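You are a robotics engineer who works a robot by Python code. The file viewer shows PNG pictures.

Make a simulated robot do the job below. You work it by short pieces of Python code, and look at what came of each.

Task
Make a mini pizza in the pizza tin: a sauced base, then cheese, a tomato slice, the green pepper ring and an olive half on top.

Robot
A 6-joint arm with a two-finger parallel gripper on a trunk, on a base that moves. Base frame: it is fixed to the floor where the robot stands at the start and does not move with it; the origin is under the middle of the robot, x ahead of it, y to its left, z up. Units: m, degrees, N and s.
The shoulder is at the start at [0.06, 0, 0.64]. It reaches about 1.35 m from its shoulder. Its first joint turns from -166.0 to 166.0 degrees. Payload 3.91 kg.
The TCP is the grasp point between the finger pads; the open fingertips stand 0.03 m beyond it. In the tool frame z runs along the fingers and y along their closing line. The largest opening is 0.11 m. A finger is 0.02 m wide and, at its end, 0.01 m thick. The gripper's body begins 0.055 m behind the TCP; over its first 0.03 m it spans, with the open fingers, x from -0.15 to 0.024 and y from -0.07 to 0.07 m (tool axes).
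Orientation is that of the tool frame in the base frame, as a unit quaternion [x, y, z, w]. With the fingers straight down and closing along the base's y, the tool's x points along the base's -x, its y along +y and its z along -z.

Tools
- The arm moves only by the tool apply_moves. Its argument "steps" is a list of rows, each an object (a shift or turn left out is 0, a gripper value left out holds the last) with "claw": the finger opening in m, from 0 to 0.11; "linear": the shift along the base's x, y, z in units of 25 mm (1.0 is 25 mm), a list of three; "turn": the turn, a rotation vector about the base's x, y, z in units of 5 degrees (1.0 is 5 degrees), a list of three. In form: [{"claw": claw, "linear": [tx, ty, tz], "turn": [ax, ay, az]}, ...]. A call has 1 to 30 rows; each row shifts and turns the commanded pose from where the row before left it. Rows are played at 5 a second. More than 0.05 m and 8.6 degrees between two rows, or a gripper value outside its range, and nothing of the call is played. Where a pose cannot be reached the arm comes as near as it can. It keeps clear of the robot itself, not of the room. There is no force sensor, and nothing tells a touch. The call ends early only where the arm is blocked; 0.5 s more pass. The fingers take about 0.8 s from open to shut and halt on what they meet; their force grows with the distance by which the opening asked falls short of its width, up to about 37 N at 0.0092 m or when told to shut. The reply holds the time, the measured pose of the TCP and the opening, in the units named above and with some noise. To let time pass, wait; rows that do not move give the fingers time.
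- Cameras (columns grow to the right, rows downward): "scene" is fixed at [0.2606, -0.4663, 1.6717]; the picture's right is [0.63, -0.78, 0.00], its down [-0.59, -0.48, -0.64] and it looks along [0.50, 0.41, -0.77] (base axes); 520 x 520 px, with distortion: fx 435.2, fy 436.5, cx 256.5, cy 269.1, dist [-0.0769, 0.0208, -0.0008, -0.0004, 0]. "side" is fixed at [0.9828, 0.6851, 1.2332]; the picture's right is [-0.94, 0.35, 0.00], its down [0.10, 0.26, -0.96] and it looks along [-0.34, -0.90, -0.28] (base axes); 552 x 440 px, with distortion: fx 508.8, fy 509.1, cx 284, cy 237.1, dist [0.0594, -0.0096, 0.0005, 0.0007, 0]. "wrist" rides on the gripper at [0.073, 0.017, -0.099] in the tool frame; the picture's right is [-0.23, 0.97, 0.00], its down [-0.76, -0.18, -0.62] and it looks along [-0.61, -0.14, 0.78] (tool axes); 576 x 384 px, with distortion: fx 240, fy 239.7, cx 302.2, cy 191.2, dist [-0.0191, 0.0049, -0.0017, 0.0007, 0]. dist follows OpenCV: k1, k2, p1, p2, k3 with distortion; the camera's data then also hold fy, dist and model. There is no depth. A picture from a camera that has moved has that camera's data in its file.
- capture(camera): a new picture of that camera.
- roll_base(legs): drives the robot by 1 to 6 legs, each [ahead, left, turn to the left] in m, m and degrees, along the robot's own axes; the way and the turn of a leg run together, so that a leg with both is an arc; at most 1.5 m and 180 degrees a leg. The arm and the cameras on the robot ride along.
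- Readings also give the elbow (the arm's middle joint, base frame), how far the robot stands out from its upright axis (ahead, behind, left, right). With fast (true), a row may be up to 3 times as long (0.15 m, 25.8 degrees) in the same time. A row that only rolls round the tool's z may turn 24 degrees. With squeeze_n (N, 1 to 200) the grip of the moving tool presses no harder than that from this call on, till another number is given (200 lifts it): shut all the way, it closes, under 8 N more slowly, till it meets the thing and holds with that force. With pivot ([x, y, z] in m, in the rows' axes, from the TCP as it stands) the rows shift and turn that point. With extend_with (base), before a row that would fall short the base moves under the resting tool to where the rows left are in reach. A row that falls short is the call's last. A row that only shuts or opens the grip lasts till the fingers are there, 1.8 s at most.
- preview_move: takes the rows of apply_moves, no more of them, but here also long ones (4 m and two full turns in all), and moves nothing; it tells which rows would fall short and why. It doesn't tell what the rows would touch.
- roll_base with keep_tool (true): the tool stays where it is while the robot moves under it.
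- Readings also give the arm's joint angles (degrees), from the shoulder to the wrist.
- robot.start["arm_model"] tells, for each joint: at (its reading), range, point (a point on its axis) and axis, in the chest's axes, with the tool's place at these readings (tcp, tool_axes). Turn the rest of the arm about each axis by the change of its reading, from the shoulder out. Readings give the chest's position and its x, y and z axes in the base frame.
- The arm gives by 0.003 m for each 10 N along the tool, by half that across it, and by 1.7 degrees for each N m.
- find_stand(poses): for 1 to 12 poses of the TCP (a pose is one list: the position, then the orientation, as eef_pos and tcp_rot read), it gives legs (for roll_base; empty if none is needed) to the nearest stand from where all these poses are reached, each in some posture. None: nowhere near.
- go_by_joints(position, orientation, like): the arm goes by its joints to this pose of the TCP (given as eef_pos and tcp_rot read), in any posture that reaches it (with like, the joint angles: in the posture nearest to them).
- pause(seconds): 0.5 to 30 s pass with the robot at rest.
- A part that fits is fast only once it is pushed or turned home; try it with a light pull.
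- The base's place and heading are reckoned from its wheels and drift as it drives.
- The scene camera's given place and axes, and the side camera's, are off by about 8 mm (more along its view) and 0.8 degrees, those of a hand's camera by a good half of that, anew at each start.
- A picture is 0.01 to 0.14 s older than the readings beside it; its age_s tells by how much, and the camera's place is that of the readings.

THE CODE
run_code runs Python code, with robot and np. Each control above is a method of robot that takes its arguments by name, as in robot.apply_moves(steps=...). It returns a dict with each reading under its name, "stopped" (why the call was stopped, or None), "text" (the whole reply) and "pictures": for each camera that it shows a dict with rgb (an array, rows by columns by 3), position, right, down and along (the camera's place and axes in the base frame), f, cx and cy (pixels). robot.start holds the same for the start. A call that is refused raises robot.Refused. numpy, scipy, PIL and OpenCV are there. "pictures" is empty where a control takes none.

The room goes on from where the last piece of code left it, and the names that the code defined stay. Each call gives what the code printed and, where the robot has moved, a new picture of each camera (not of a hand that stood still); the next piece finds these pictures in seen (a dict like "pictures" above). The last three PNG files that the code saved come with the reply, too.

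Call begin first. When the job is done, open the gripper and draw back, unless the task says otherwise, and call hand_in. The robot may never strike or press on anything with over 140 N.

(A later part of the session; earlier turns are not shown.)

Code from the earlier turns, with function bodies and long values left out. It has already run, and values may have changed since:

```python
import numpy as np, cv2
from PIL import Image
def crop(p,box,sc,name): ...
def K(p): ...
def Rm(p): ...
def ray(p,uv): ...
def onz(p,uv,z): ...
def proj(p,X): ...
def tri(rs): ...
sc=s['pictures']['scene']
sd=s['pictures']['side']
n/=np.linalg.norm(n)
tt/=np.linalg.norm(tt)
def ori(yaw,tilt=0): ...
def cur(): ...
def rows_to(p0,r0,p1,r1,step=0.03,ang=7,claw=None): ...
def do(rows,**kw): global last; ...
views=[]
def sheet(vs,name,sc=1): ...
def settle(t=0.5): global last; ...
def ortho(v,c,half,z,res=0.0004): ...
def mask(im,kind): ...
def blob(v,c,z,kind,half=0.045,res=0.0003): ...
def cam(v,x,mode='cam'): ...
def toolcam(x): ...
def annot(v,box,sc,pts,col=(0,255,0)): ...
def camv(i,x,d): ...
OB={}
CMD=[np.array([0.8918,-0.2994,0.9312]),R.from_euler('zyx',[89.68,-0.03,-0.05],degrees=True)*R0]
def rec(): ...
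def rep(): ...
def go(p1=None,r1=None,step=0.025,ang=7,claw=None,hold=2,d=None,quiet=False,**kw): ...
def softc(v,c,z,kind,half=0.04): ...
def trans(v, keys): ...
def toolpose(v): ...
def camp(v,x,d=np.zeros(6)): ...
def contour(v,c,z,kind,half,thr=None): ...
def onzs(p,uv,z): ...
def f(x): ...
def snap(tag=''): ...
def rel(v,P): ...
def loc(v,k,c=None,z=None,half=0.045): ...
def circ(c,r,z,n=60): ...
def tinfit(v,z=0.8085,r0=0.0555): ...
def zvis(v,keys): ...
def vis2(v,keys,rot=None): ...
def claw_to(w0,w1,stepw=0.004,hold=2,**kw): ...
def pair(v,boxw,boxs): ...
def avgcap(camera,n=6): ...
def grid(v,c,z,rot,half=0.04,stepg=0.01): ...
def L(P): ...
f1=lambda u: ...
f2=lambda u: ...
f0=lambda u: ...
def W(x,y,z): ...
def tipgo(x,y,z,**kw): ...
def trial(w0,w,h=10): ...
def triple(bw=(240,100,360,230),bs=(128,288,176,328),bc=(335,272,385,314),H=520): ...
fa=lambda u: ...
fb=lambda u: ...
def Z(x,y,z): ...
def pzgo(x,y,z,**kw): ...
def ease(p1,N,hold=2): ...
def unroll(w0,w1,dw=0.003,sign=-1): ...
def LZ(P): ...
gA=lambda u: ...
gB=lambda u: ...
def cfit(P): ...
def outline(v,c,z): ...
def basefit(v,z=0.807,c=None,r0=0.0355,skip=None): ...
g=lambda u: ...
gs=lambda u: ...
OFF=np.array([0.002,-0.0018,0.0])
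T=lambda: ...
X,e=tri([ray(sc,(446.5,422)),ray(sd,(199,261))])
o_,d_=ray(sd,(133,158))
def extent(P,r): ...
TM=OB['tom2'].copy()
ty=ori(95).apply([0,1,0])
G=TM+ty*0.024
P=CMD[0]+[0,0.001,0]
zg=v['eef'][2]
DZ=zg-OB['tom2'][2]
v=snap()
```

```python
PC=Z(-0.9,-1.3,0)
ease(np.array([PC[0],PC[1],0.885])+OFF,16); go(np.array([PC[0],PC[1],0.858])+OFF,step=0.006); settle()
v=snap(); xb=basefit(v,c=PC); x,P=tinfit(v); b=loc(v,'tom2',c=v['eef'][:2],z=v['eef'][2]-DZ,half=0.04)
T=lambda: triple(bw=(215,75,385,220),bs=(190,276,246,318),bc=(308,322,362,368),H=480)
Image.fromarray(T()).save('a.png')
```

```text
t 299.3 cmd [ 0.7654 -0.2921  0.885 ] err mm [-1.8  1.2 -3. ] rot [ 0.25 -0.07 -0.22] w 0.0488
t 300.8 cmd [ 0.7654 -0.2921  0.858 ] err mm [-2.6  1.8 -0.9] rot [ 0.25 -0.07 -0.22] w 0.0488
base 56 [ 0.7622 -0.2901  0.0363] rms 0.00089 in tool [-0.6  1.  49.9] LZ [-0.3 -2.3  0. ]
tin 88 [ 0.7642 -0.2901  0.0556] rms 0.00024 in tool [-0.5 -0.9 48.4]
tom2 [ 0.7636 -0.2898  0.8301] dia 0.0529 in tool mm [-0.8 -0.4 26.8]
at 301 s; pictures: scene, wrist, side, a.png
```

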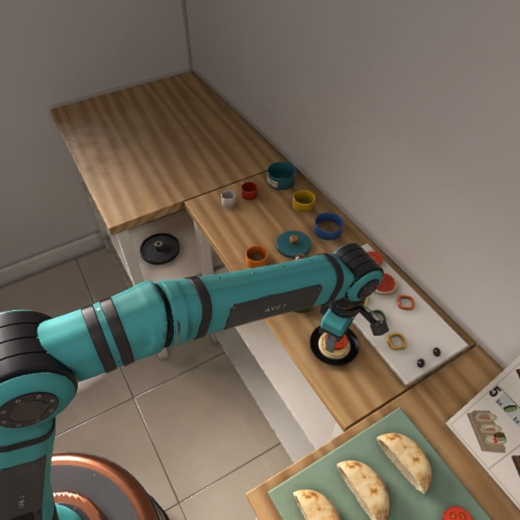

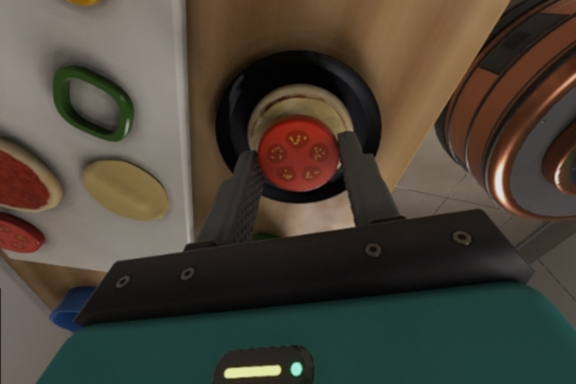

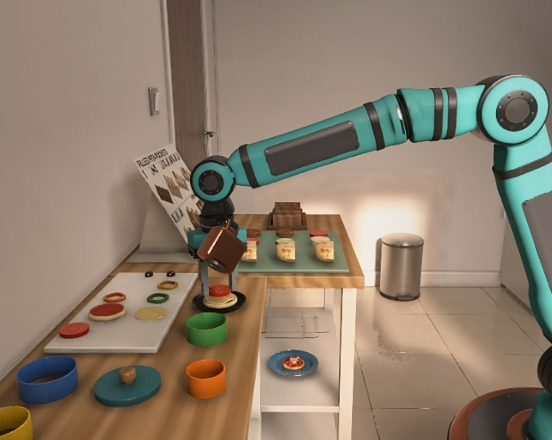

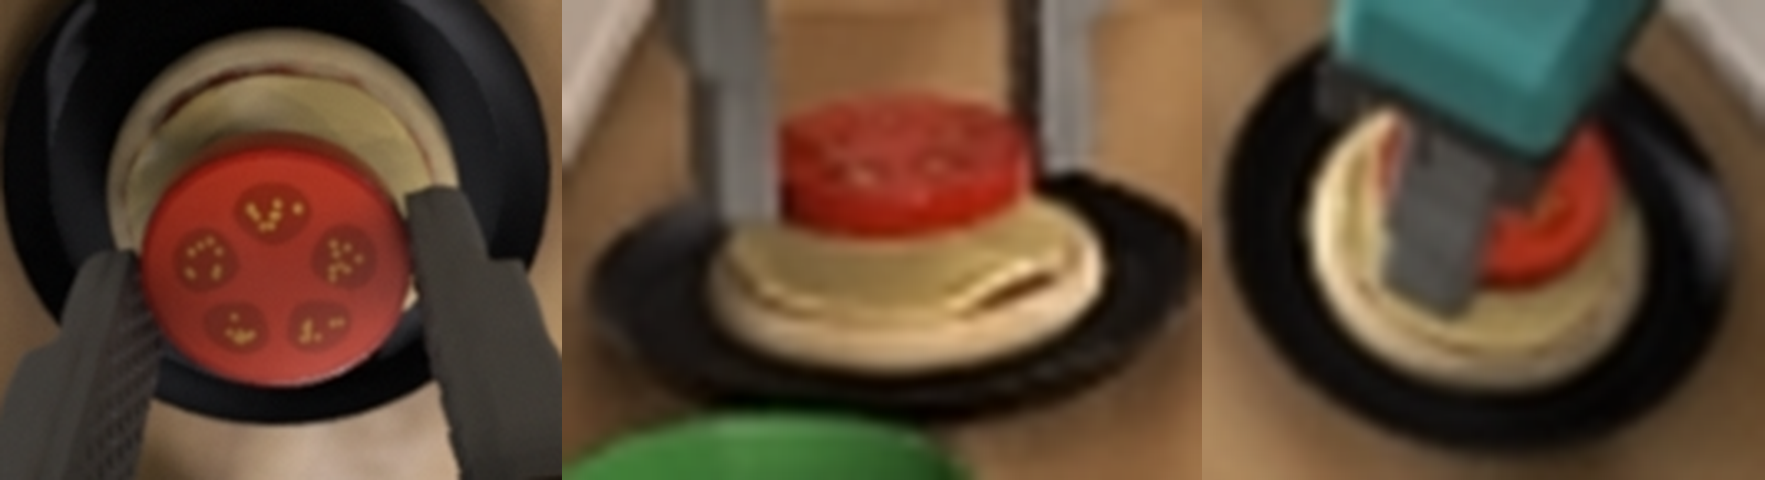

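```python
OB['cheese']=np.array([0.9033,-0.2659,0.813])
P=CMD[0]+[-0.0003,0.0005,0]
for z in [0.851,0.849,0.848,0.847,0.846]:
    go([P[0],P[1],z],hold=3,step=0.002); v=snap(); print('   vis',(vis2(v,['green','cheese'])*1000).round(2))
Image.fromarray(T()).save('a.png')
```

```text
t 302.8 cmd [ 0.7651 -0.2916  0.851 ] err mm [-3.   1.6 -0.1] rot [ 0.25 -0.07 -0.22] w 0.0488
   vis [ 763.77 -289.41  848.79]
t 303.9 cmd [ 0.7651 -0.2916  0.849 ] err mm [-3.   1.3  0. ] rot [ 0.25 -0.07 -0.22] w 0.0488
   vis [ 764.   -289.49  847.27]
t 304.8 cmd [ 0.7651 -0.2916  0.848 ] err mm [-2.4  1.6  0.8] rot [ 0.25 -0.07 -0.22] w 0.0488
   vis [ 764.16 -289.56  846.75]
t 305.7 cmd [ 0.7651 -0.2916  0.847 ] err mm [-1.1  0.9  0.3] rot [ 0.25 -0.07 -0.22] w 0.0488
   vis [ 764.37 -289.57  845.85]
t 306.6 cmd [ 0.7651 -0.2916  0.846 ] err mm [-2.8  2.3  0.1] rot [ 0.25 -0.07 -0.22] w 0.0491
   vis [ 764.11 -288.82  844.6 ]
at 310 s; pictures: scene, wrist, side, a.png
```

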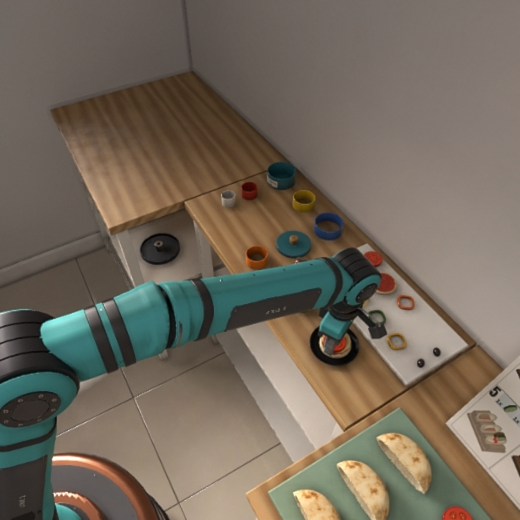

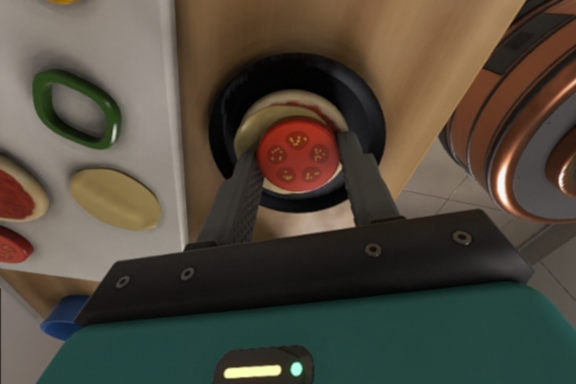

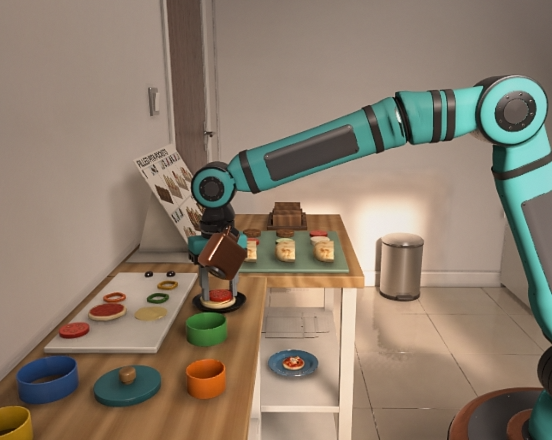

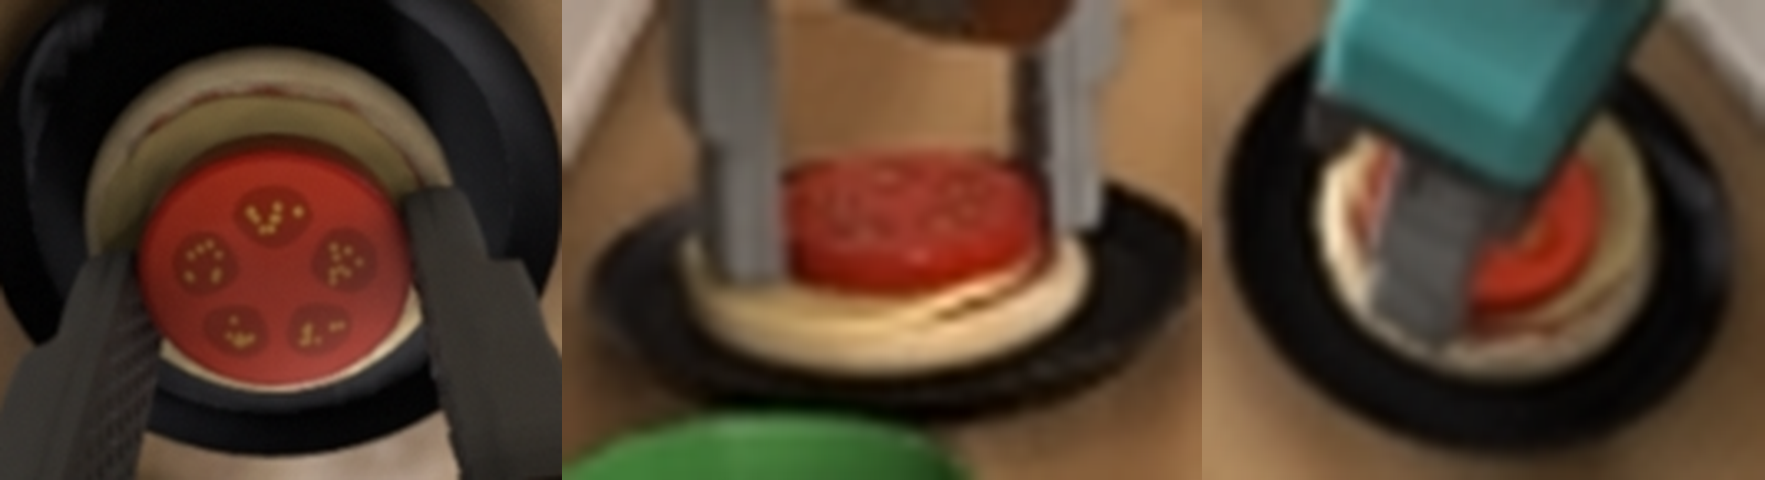

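```python
go([P[0],P[1],0.853],step=0.007,hold=0); o=[T()]
go([P[0],P[1]+0.03,0.89],step=0.015); settle(); o.append(T())
v=snap(); xb=basefit(v,c=PC+[0.004,0,0]); x,_=tinfit(v)
Image.fromarray(np.vstack(o)).save('a.png'); crop(v,(200,0,400,170),6,'b.png')
```

```text
t 310.4 cmd [ 0.7651 -0.2916  0.853 ] err mm [-2.2  1.1 -1.1] rot [ 0.25 -0.07 -0.22] w 0.0491
t 312.0 cmd [ 0.7651 -0.2616  0.89  ] err mm [-2.4  1.3  0.6] rot [ 0.25 -0.07 -0.22] w 0.0491
base 72 [ 0.7673 -0.2894  0.0372] rms 0.0008 in tool [29.8 -2.6 83.2] LZ [-1.8  2.6  0. ]
tin 64 [ 0.7642 -0.2896  0.0559] rms 0.00017 in tool [29.6  0.5 81.7]
at 312 s; pictures: scene, wrist, side, a.png, b.png
```

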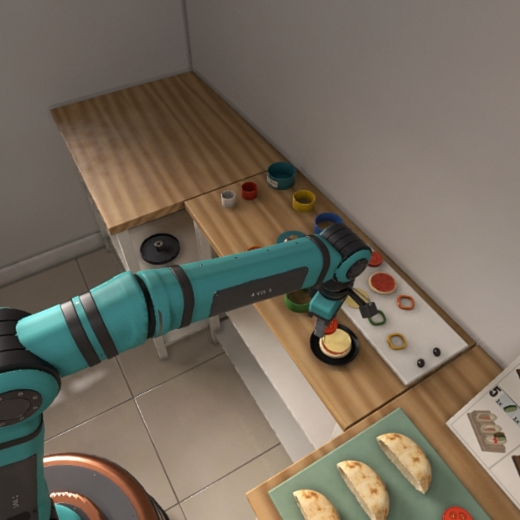

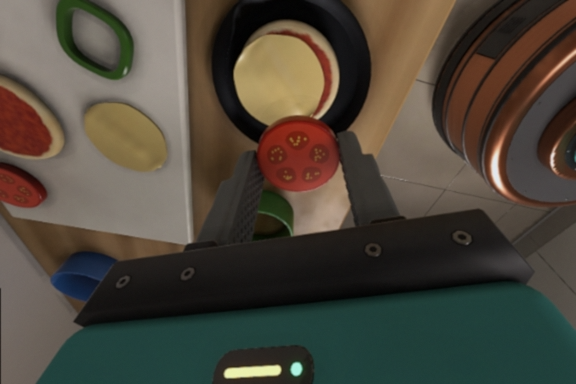

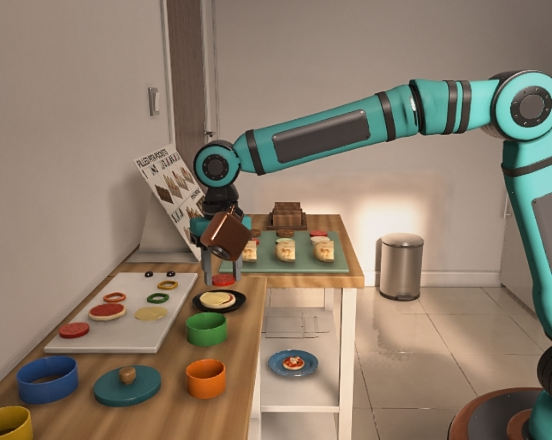

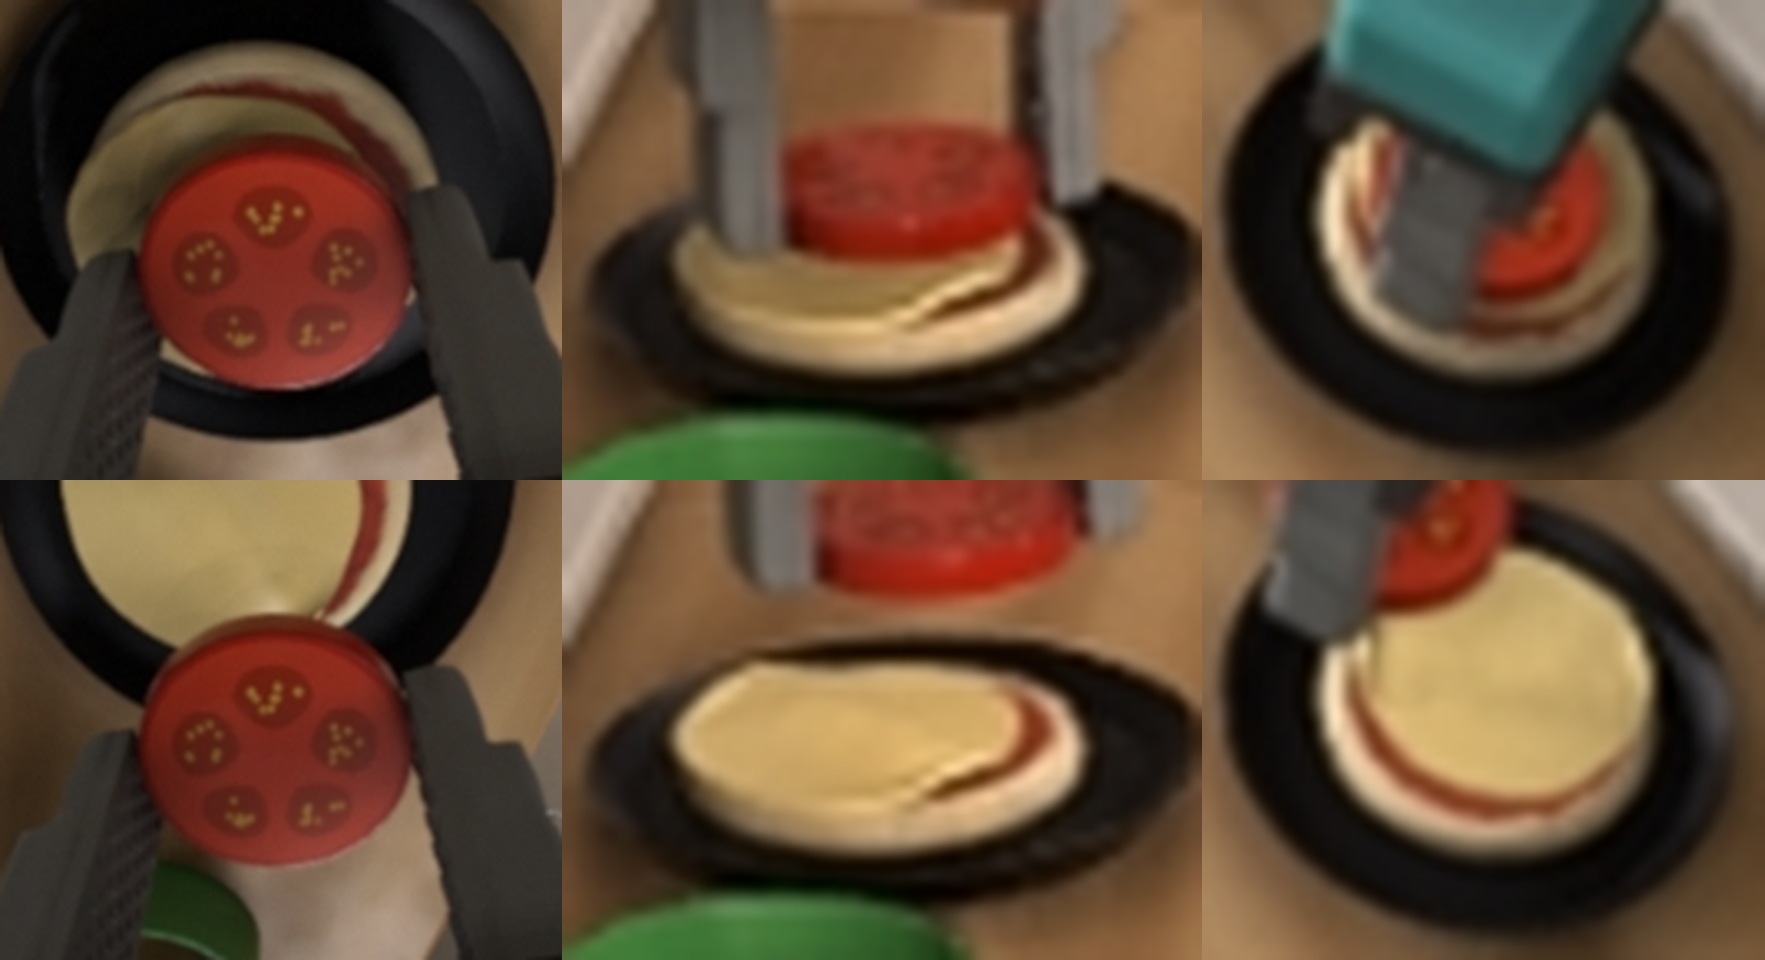

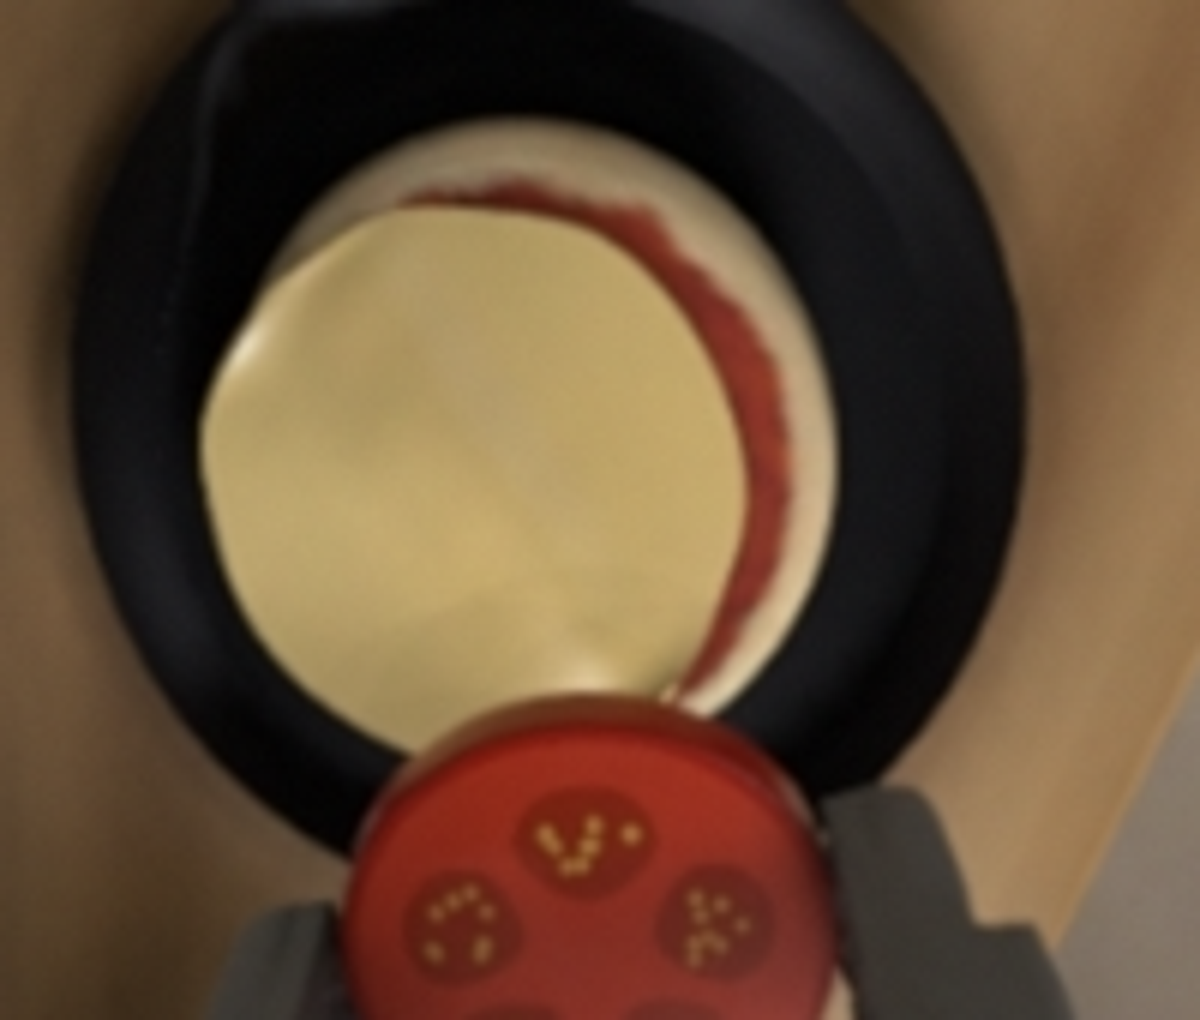

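```python
ease(np.array([0.917,-0.4365,0.885]),16); go([0.917,-0.4365,0.850],step=0.008); go([0.917,-0.4365,0.8438],step=0.002)
do([{'claw':0.058}]+[{}]*4); rep(); go(d=[0,0,0.045],step=0.01); settle(); v=snap(); b=loc(v,'tom2',c=[0.915,-0.434],half=0.04); OB['tom2']=b[0]
go(np.array([0.77,-0.28,0.89])+OFF,step=0.02,claw=0.09,squeeze_n=200); settle()
v=snap(); x,_=tinfit(v); vA=v
crop(v,(200,0,400,190),6,'a.png')
```

```text
t 316.1 cmd [ 0.917  -0.4365  0.885 ] err mm [-1.1  0.2 -1.2] rot [ 0.25 -0.07 -0.22] w 0.0491
t 317.6 cmd [ 0.917  -0.4365  0.85  ] err mm [-2.3  0.9 -0.1] rot [ 0.25 -0.07 -0.22] w 0.0491
t 318.9 cmd [ 0.917  -0.4365  0.8438] err mm [-3.6  0.4  0.5] rot [ 0.25 -0.07 -0.22] w 0.0491
t 320.3 cmd [ 0.917  -0.4365  0.8438] err mm [-1.1  0.7  0. ] rot [ 0.24  0.09 -0.06] w 0.0579
t 321.8 cmd [ 0.917  -0.4365  0.8888] err mm [-0.9  1.7 -0.5] rot [ 0.24  0.09 -0.06] w 0.0579
tom2 [ 0.9156 -0.4359  0.8161] dia 0.0504 in tool mm [ 0.5  0.6 71.6]
t 325.1 cmd [ 0.772  -0.2818  0.89  ] err mm [-2.9  1.2  2.4] rot [ 0.24  0.09 -0.06] w 0.0898
tin 95 [ 0.7644 -0.2888  0.0562] rms 0.00025 in tool [ 8.2  5.6 83.5]
at 326 s; pictures: scene, wrist, side, a.png
```

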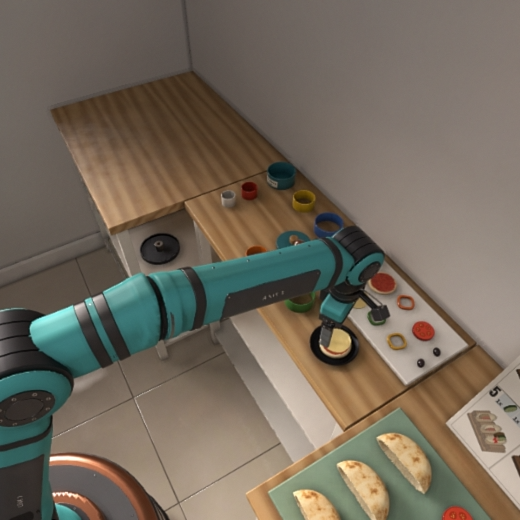

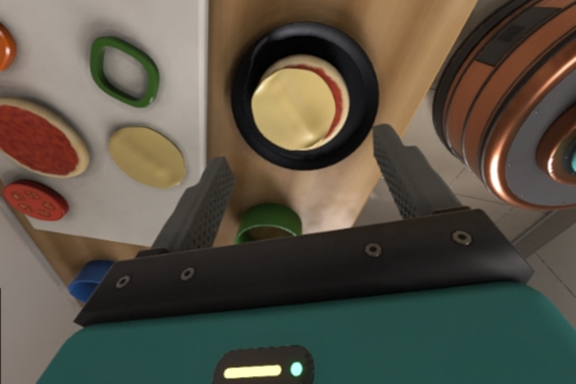

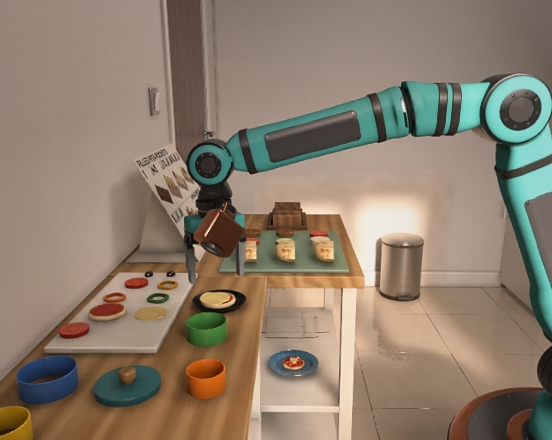

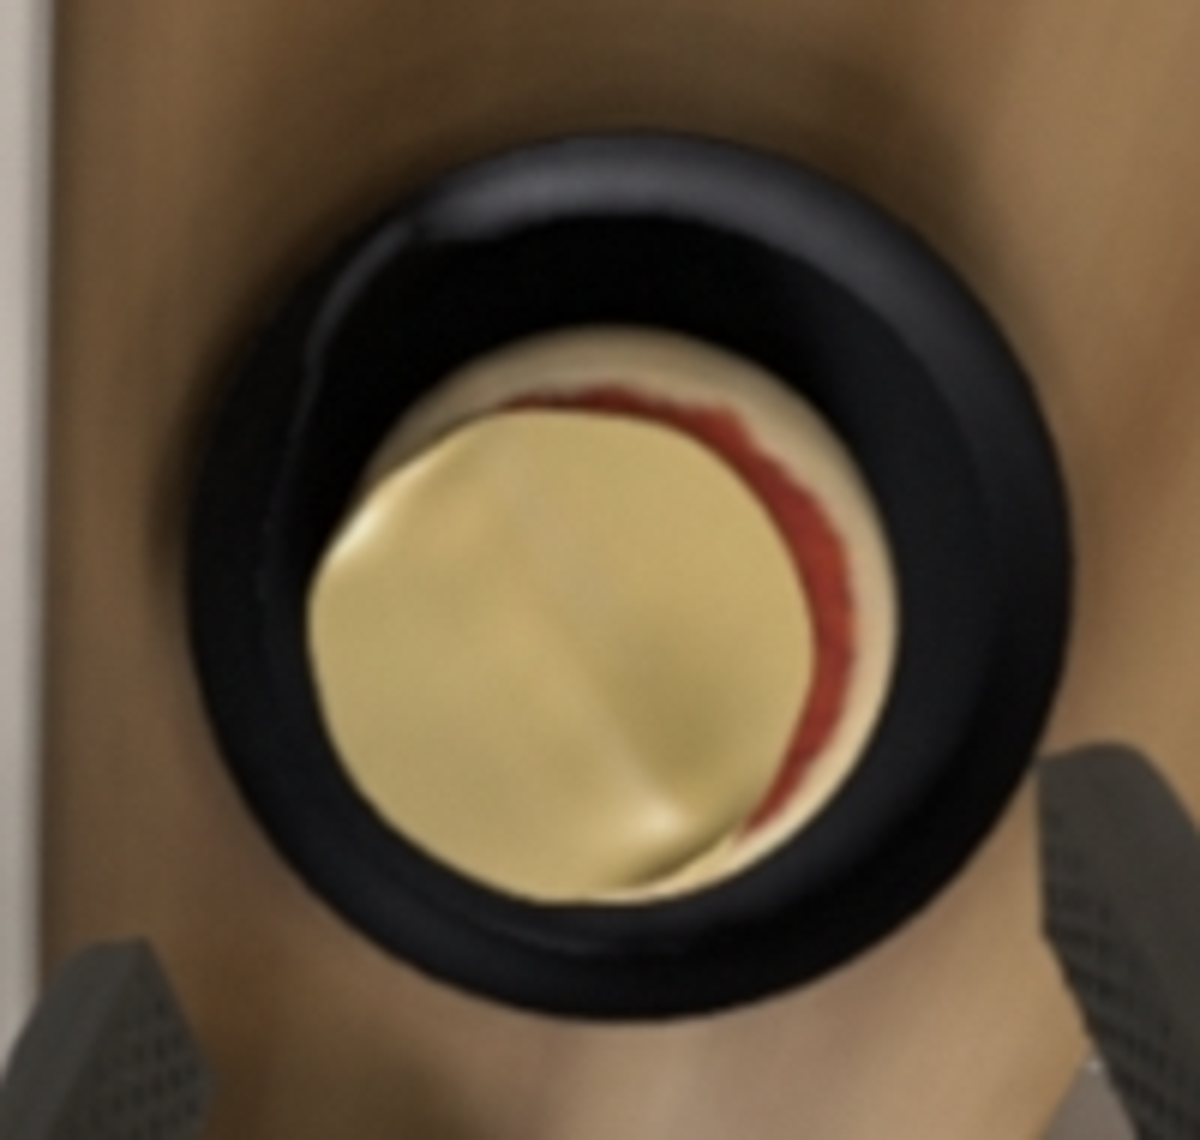

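```python
g=lambda u:np.array(u)/6+[200,0]-.5
xb,e=cfit(onzs(vA,[g(u) for u in [(390,440),(480,360),(620,326),(760,370),(860,480),(898,630),(850,780),(740,875)]],0.807)); print('base',xb,e,(xb[:2]-x[:2])*1000)
Pc=onzs(vA,[g(u) for u in [(310,610),(360,510),(440,440),(530,408),(670,425),(770,510),(814,650),(780,780),(690,865),(560,902),(410,840),(330,730)]],0.8135)
xc,e=cfit(Pc); print('cheese',xc,e,(xc[:2]-x[:2])*1000,(xc[:2]-xb[:2])*1000); print(((Pc[:,:2]-xb[:2])*1000).round(1))
```

```text
base [ 0.7663 -0.2892  0.0369] 0.00027307315153738304 [ 1.9851 -0.3637]
cheese [ 0.7723 -0.2891  0.0314] 0.0004034039483163452 [ 7.9135 -0.2684] [5.9284 0.0954]
[[ 35.6 -12.4]
 [ 26.7 -23. ]
 [ 15.9 -29.2]
 [  5.1 -31.1]
 [-10.3 -27.3]
 [-21.  -16.7]
 [-25.4   0.6]
 [-20.1  17.4]
 [ -7.1  28.3]
 [ 11.5  31.6]
 [ 30.2  19.5]
 [ 37.1   2.9]]
at 326 s; pictures: none, as the robot has not moved
```

```python
go(np.array([0.7535,-0.289,0.86])+OFF,ori(90),step=0.01,claw=0.11); go(np.array([0.7535,-0.289,0.8438])+OFF,step=0.003)
T=lambda: triple(bw=(170,75,340,220),bs=(186,276,242,318),bc=(308,322,362,368),H=480)
o=[T()]
go(np.array([0.7455,-0.289,0.8438])+OFF,step=0.001); o.append(T())
go(np.array([0.7415,-0.289,0.8438])+OFF,step=0.001); o.append(T())
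Image.fromarray(np.vstack(o)).save('a.png')
```

```text
t 326.8 cmd [ 0.7555 -0.2908  0.86  ] err mm [-4.3  0.8 -0.5] rot [ 0.16 -0.    0.32] w 0.1096
t 328.5 cmd [ 0.7555 -0.2908  0.8438] err mm [-2.   2.   0.6] rot [ 0.16 -0.    0.32] w 0.1096
t 330.7 cmd [ 0.7475 -0.2908  0.8438] err mm [-2.6  1.5  0.3] rot [ 0.16 -0.    0.32] w 0.1096
t 332.2 cmd [ 0.7435 -0.2908  0.8438] err mm [-0.6  1.7  0. ] rot [ 0.24 -0.08  0.32] w 0.1096
at 332 s; pictures: scene, wrist, side, a.png
```

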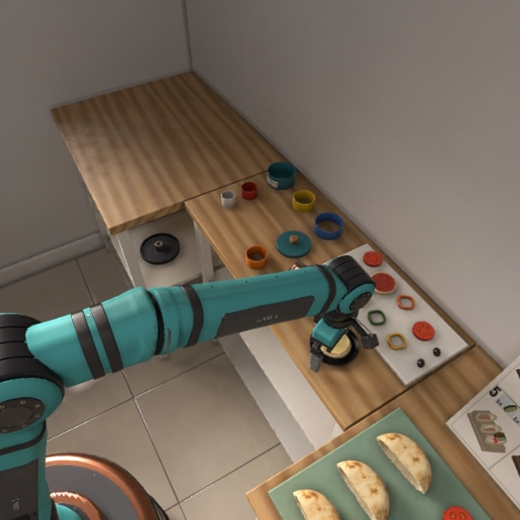

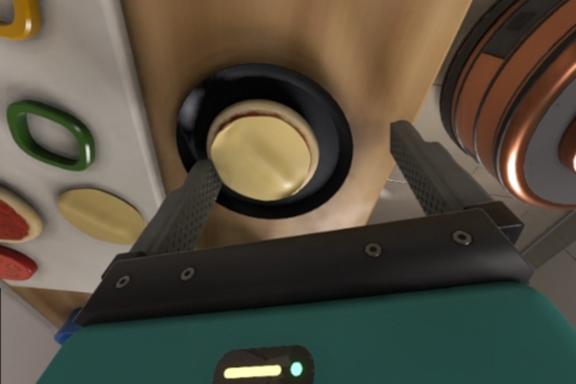

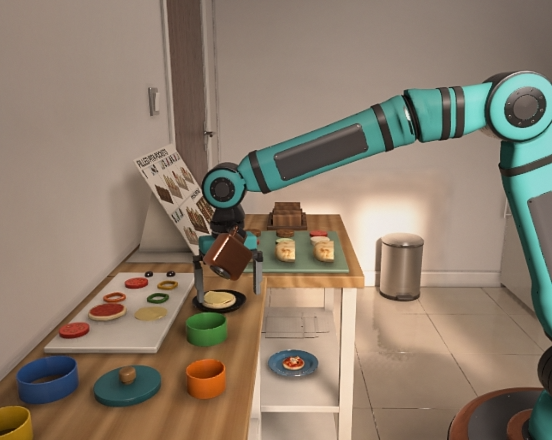

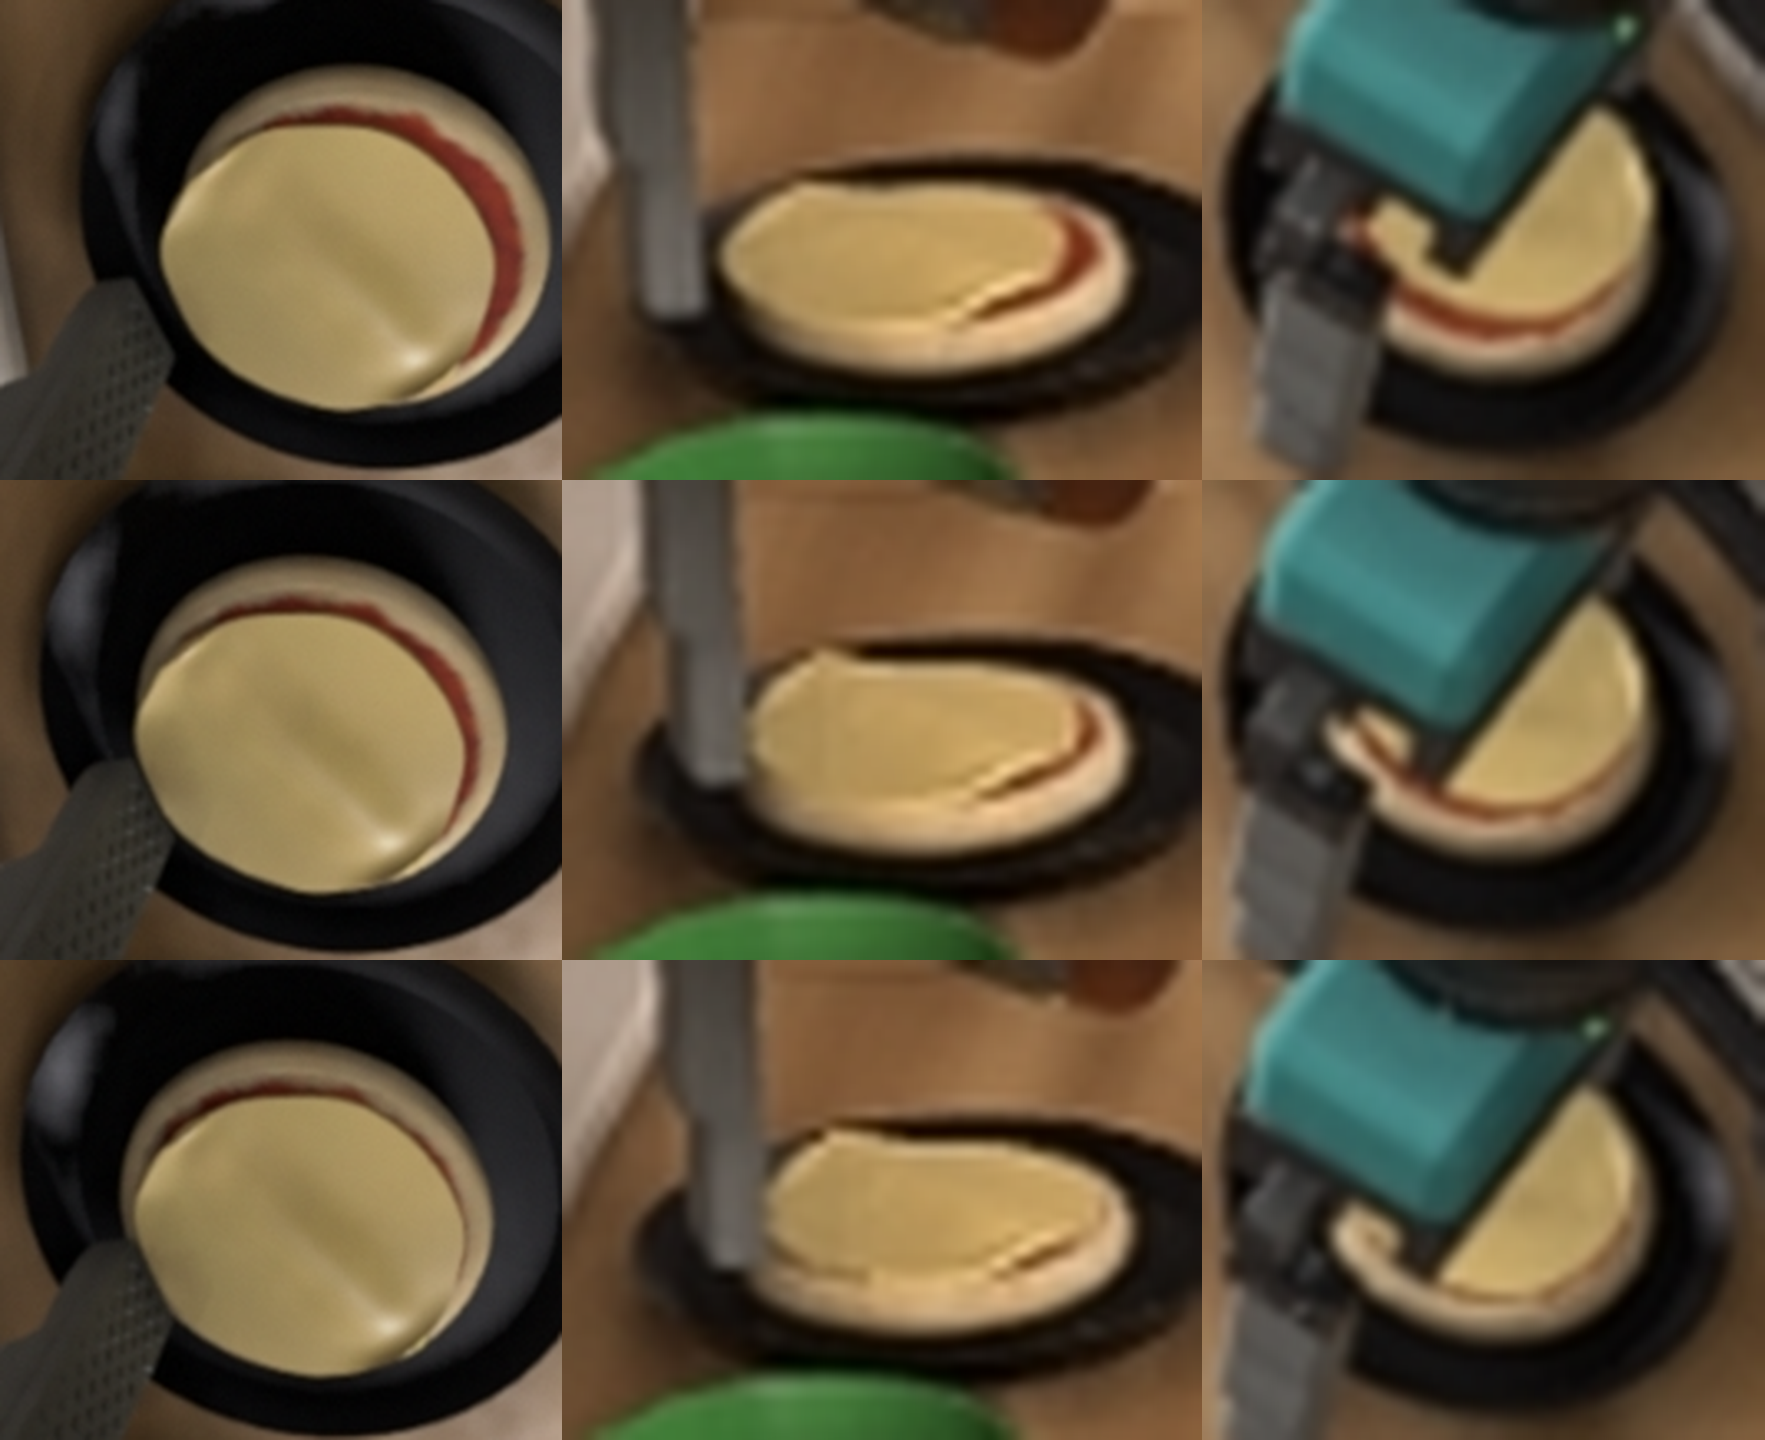

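```python
go(d=[0.005,0,0.001],step=0.002,hold=1); go(np.array([0.765,-0.28,0.89])+OFF,step=0.01); settle()
v=snap(); x,_=tinfit(v); xb=basefit(v,c=[0.766,-0.289]); crop(v,(200,0,400,190),5,'a.png'); PC=np.array([*(xb[:2]-x[:2]+[0.7642,-0.289]),0.811]); print(PC)
TM=OB['tom2']
go(np.array([TM[0],TM[1],0.885])+OFF,ori(95),step=0.02,claw=0.064); go(np.array([TM[0],TM[1],0.856])+OFF,step=0.008); settle(); v=snap(); b=loc(v,'tom2',half=0.04)
d=v['rot'].apply([rel(v,b[0])[0]-0.4,rel(v,b[0])[1]+0.4,0])/1000; d[2]=0
go([*(CMD[0]+d)[:2],0.8445],step=0.003); v=snap(); b=loc(v,'tom2',half=0.04); print(v['eef'])
do([{'claw':0.043}]+[{}]*5,squeeze_n=4); rep(); settle(0.6)
v=snap(); b=loc(v,'tom2',c=v['eef'][:2],half=0.04); zg=v['eef'][2]; DZ=zg-OB['tom2'][2]; print(zg)
go(d=[-0.002,0,0.012],step=0.003,hold=0); go(d=[-0.012,0.004,0.025],step=0.008); settle()
v=snap(); b=loc(v,'tom2',c=v['eef'][:2],z=v['eef'][2]-DZ,half=0.04)
```

```text
t 333.3 cmd [ 0.7485 -0.2908  0.8448] err mm [-0.2  0.8 -1.9] rot [ 0.16 -0.    0.32] w 0.1096
t 334.7 cmd [ 0.767  -0.2818  0.89  ] err mm [-1.3  1.8 -0.6] rot [ 0.16 -0.    0.32] w 0.1096
tin 97 [ 0.764 -0.289  0.056] rms 0.00016 in tool [ 9.4  1.7 80.7]
base 90 [ 0.7654 -0.2893  0.0362] rms 0.00037 in tool [ 9.8  0.3 82.2] LZ [-0.9  0.9  0. ]
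[ 0.7656 -0.2893  0.811 ]
t 338.4 cmd [ 0.9176 -0.4377  0.885 ] err mm [-0.1  0.9 -4.1] rot [ 0.01 -0.16 -0.22] w 0.0635
t 339.6 cmd [ 0.9176 -0.4377  0.856 ] err mm [-3.7 -0.3 -2.7] rot [ 0.01 -0.16 -0.22] w 0.0635
tom2 [ 0.9151 -0.4368  0.8161] dia 0.0507 in tool mm [-1.1 -0.9 37. ]
t 341.4 cmd [ 0.918  -0.4362  0.8445] err mm [-1.   1.1 -2.4] rot [-0.08 -0.08 -0.22] w 0.0638
tom2 [ 0.9157 -0.4366  0.8161] dia 0.0508 in tool mm [ 1.3  0.8 25.6]
[ 0.9164 -0.4352  0.8418]
t 343.8 cmd [ 0.918  -0.4362  0.8445] err mm [-0.9  1.  -2.5] rot [ 0.08  0.08 -0.22] w 0.0488
tom2 [ 0.9174 -0.4361  0.8161] dia 0.0511 in tool mm [ 1.2 -0.5 25.7]
0.8418068019733331
t 345.8 cmd [ 0.916  -0.4362  0.8565] err mm [-0.7  3.5 -2.7] rot [ 0.16  0.01 -0.22] w 0.0488
t 347.1 cmd [ 0.904  -0.4322  0.8815] err mm [-1.8  1.7 -1.5] rot [ 0.15  0.17 -0.22] w 0.0488
tom2 [ 0.9031 -0.432   0.8538] dia 0.0508 in tool mm [ 1.  -0.4 25.7]
at 348 s; pictures: scene, wrist, side, a.png
```

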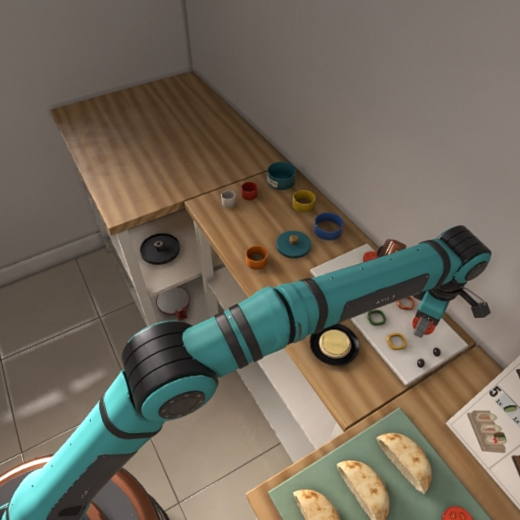

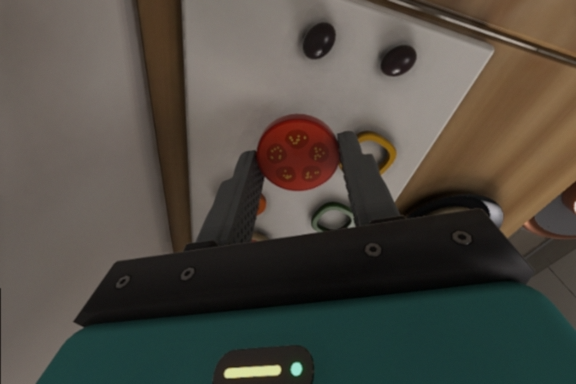

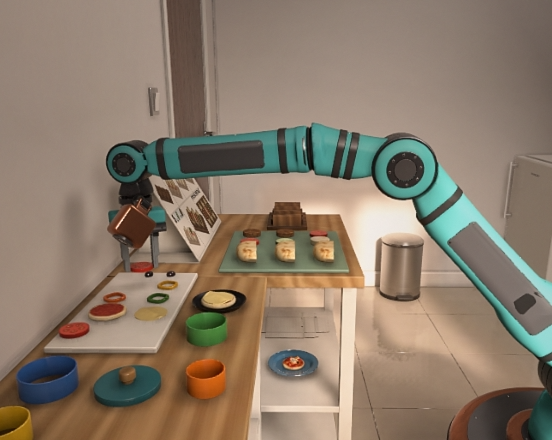

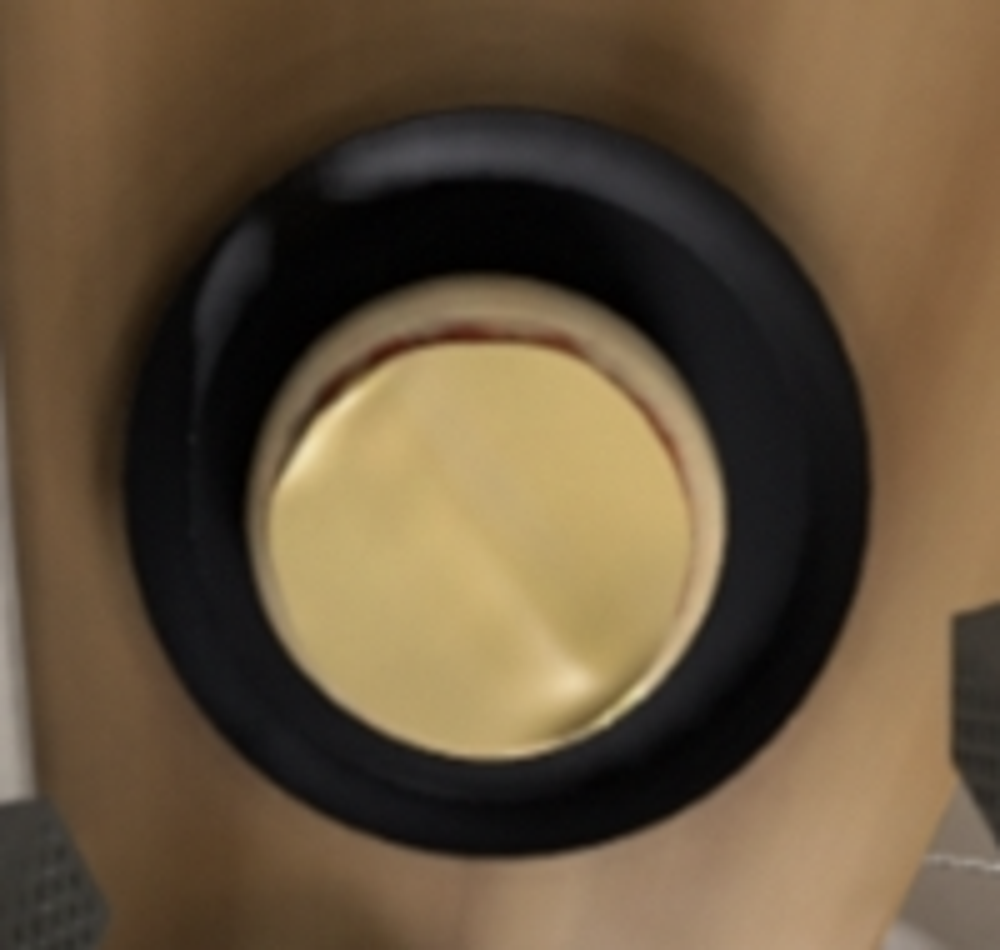

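```python
for vv in views:
    if 'cmd' in vv and abs(vv['cmd'][0][0]-0.7651)<1e-4 and vv['cmd'][0][2]<0.852:
        print(vv['cmd'][0][2],end=' '); basefit(vv,c=[0.764,-0.29])
ease(np.array([PC[0],PC[1],0.885])+OFF,16); go(np.array([PC[0],PC[1],0.856])+OFF,step=0.006); settle()
v=snap(); xb=basefit(v,c=PC); x,_=tinfit(v); print(vis2(v,['green','cheese']))
T=lambda: triple(bw=(215,75,385,220),bs=(190,276,246,318),bc=(308,322,362,368),H=480)
Image.fromarray(T()).save('a.png')
```

```text
0.851 base 57 [ 0.762  -0.2879  0.0371] rms 0.00074 in tool [-1.5  0.  43.4] LZ [ 1.8 -1.5  0. ]
0.849 base 56 [ 0.7614 -0.2891  0.0369] rms 0.00048 in tool [-1.5  0.4 41.8] LZ [ 1.  -2.6  0. ]
0.848 base 55 [ 0.7617 -0.2889  0.037 ] rms 0.00046 in tool [-1.6  0.6 41.4] LZ [ 1.1 -2.3  0. ]
0.847 base 61 [ 0.7629 -0.2893  0.0368] rms 0.00041 in tool [-1.4  0.3 40.3] LZ [ 0.2 -1.4  0. ]
0.846 base 61 [ 0.7633 -0.2886  0.0369] rms 0.00062 in tool [-1.  -0.6 39.4] LZ [ 0.7 -0.6  0. ]
t 351.3 cmd [ 0.7676 -0.2911  0.885 ] err mm [-2.   1.4  0.1] rot [ 0.16  0.01 -0.22] w 0.0488
t 352.7 cmd [ 0.7676 -0.2911  0.856 ] err mm [-1.4  0.9 -0.5] rot [ 0.16  0.01 -0.22] w 0.0488
base 49 [ 0.7649 -0.289   0.0364] rms 0.00084 in tool [-0.8  1.  48. ] LZ [-0.4  0.6  0. ]
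tin 83 [ 0.7637 -0.2889  0.0559] rms 0.00031 in tool [-1.   2.3 46.5]
[ 0.7678 -0.2897  0.8534]
at 353 s; pictures: scene, wrist, side, a.png
```

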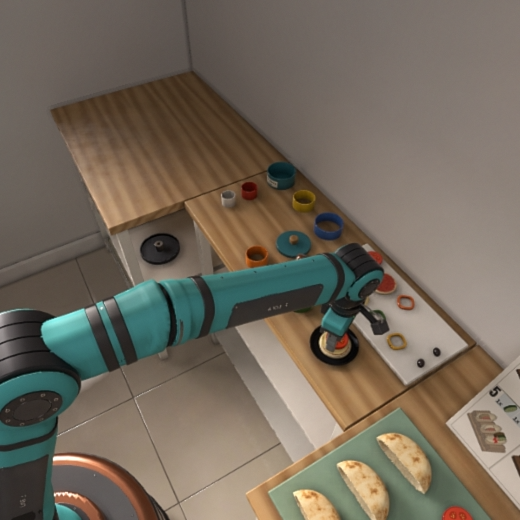

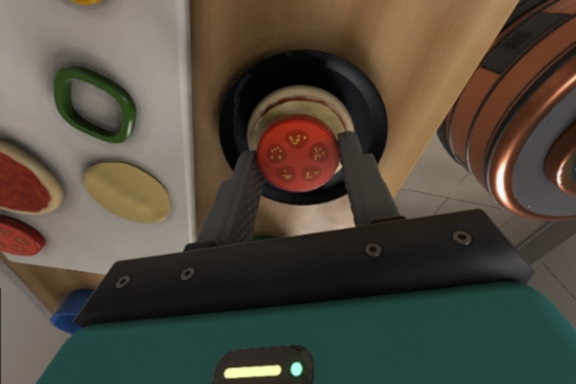

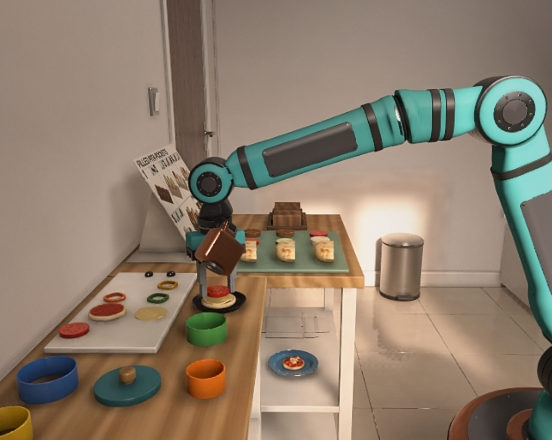

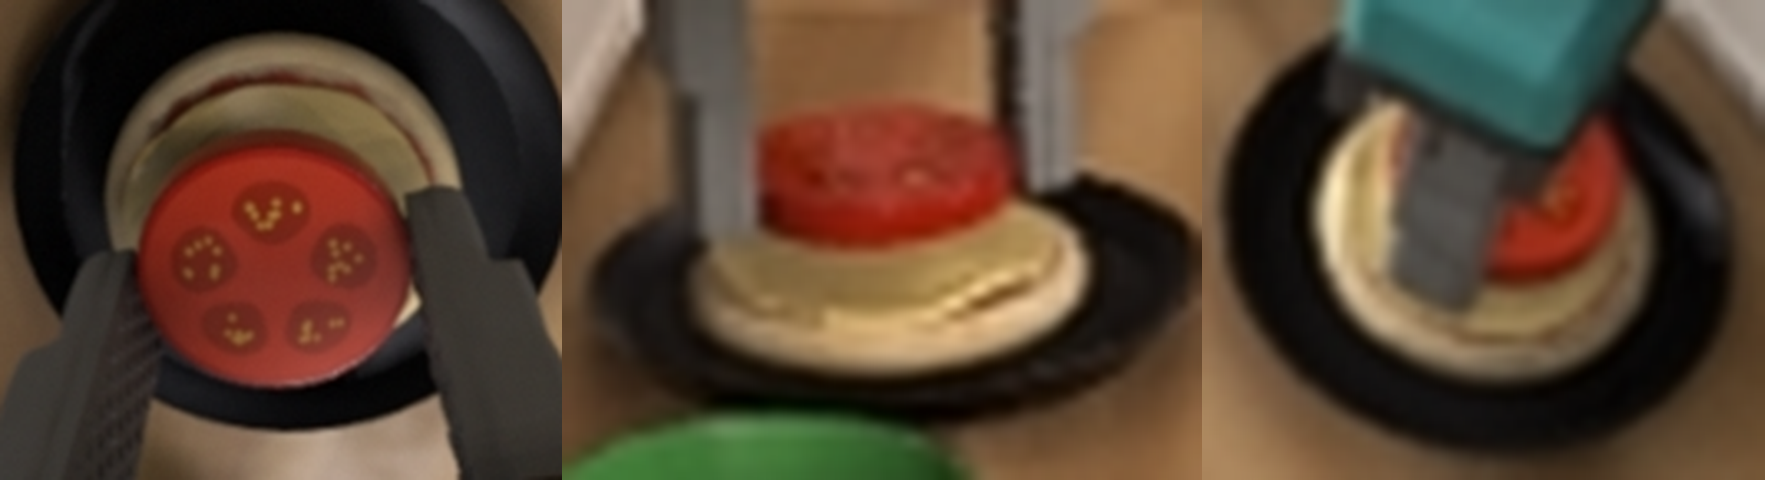

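```python
P=CMD[0]+[-0.0014,0.0012,0]
go([P[0],P[1],0.8478],step=0.002,hold=2); v=snap(); print(vis2(v,['green','cheese']))
do([{'claw':0.058}]+[{}]*3); rep(); o=[T()]
go(d=[0,0,0.012],step=0.004,hold=0); go([P[0],P[1]+0.008,0.89],step=0.01,claw=0.08); settle(2.0); o.append(T())
v=snap(); x,_=tinfit(v); xb=basefit(v,c=PC); b=loc(v,'tom2',c=PC[:2],z=0.8195,half=0.027)
Image.fromarray(np.vstack(o)).save('a.png'); crop(v,(200,0,400,190),5,'b.png')
```

```text
t 354.7 cmd [ 0.7662 -0.2899  0.8478] err mm [-0.8  1.5  0.4] rot [ 0.15  0.17 -0.22] w 0.0488
[ 0.766  -0.2882  0.8458]
t 355.9 cmd [ 0.7662 -0.2899  0.8478] err mm [-0.4  1.3  0.3] rot [ 0.23  0.25 -0.22] w 0.0579
t 357.2 cmd [ 0.7662 -0.2899  0.8598] err mm [-0.5  1.7 -0.5] rot [ 0.23  0.25 -0.22] w 0.0579
t 358.5 cmd [ 0.7662 -0.2819  0.89  ] err mm [-2.1  2.7 -0.8] rot [-0.08 -0.08 -0.22] w 0.0798
tin 108 [ 0.7638 -0.2884  0.0558] rms 0.00028 in tool [ 8.4  1.3 81. ]
base 90 [ 0.7652 -0.2888  0.0362] rms 0.00027 in tool [ 8.9  0.  82.5] LZ [-0.3  0.9  0. ]
tom2 [ 0.7649 -0.2881  0.8195] dia 0.0511 in tool mm [ 8.3  0.2 70. ]
at 361 s; pictures: scene, wrist, side, a.png, b.png
```

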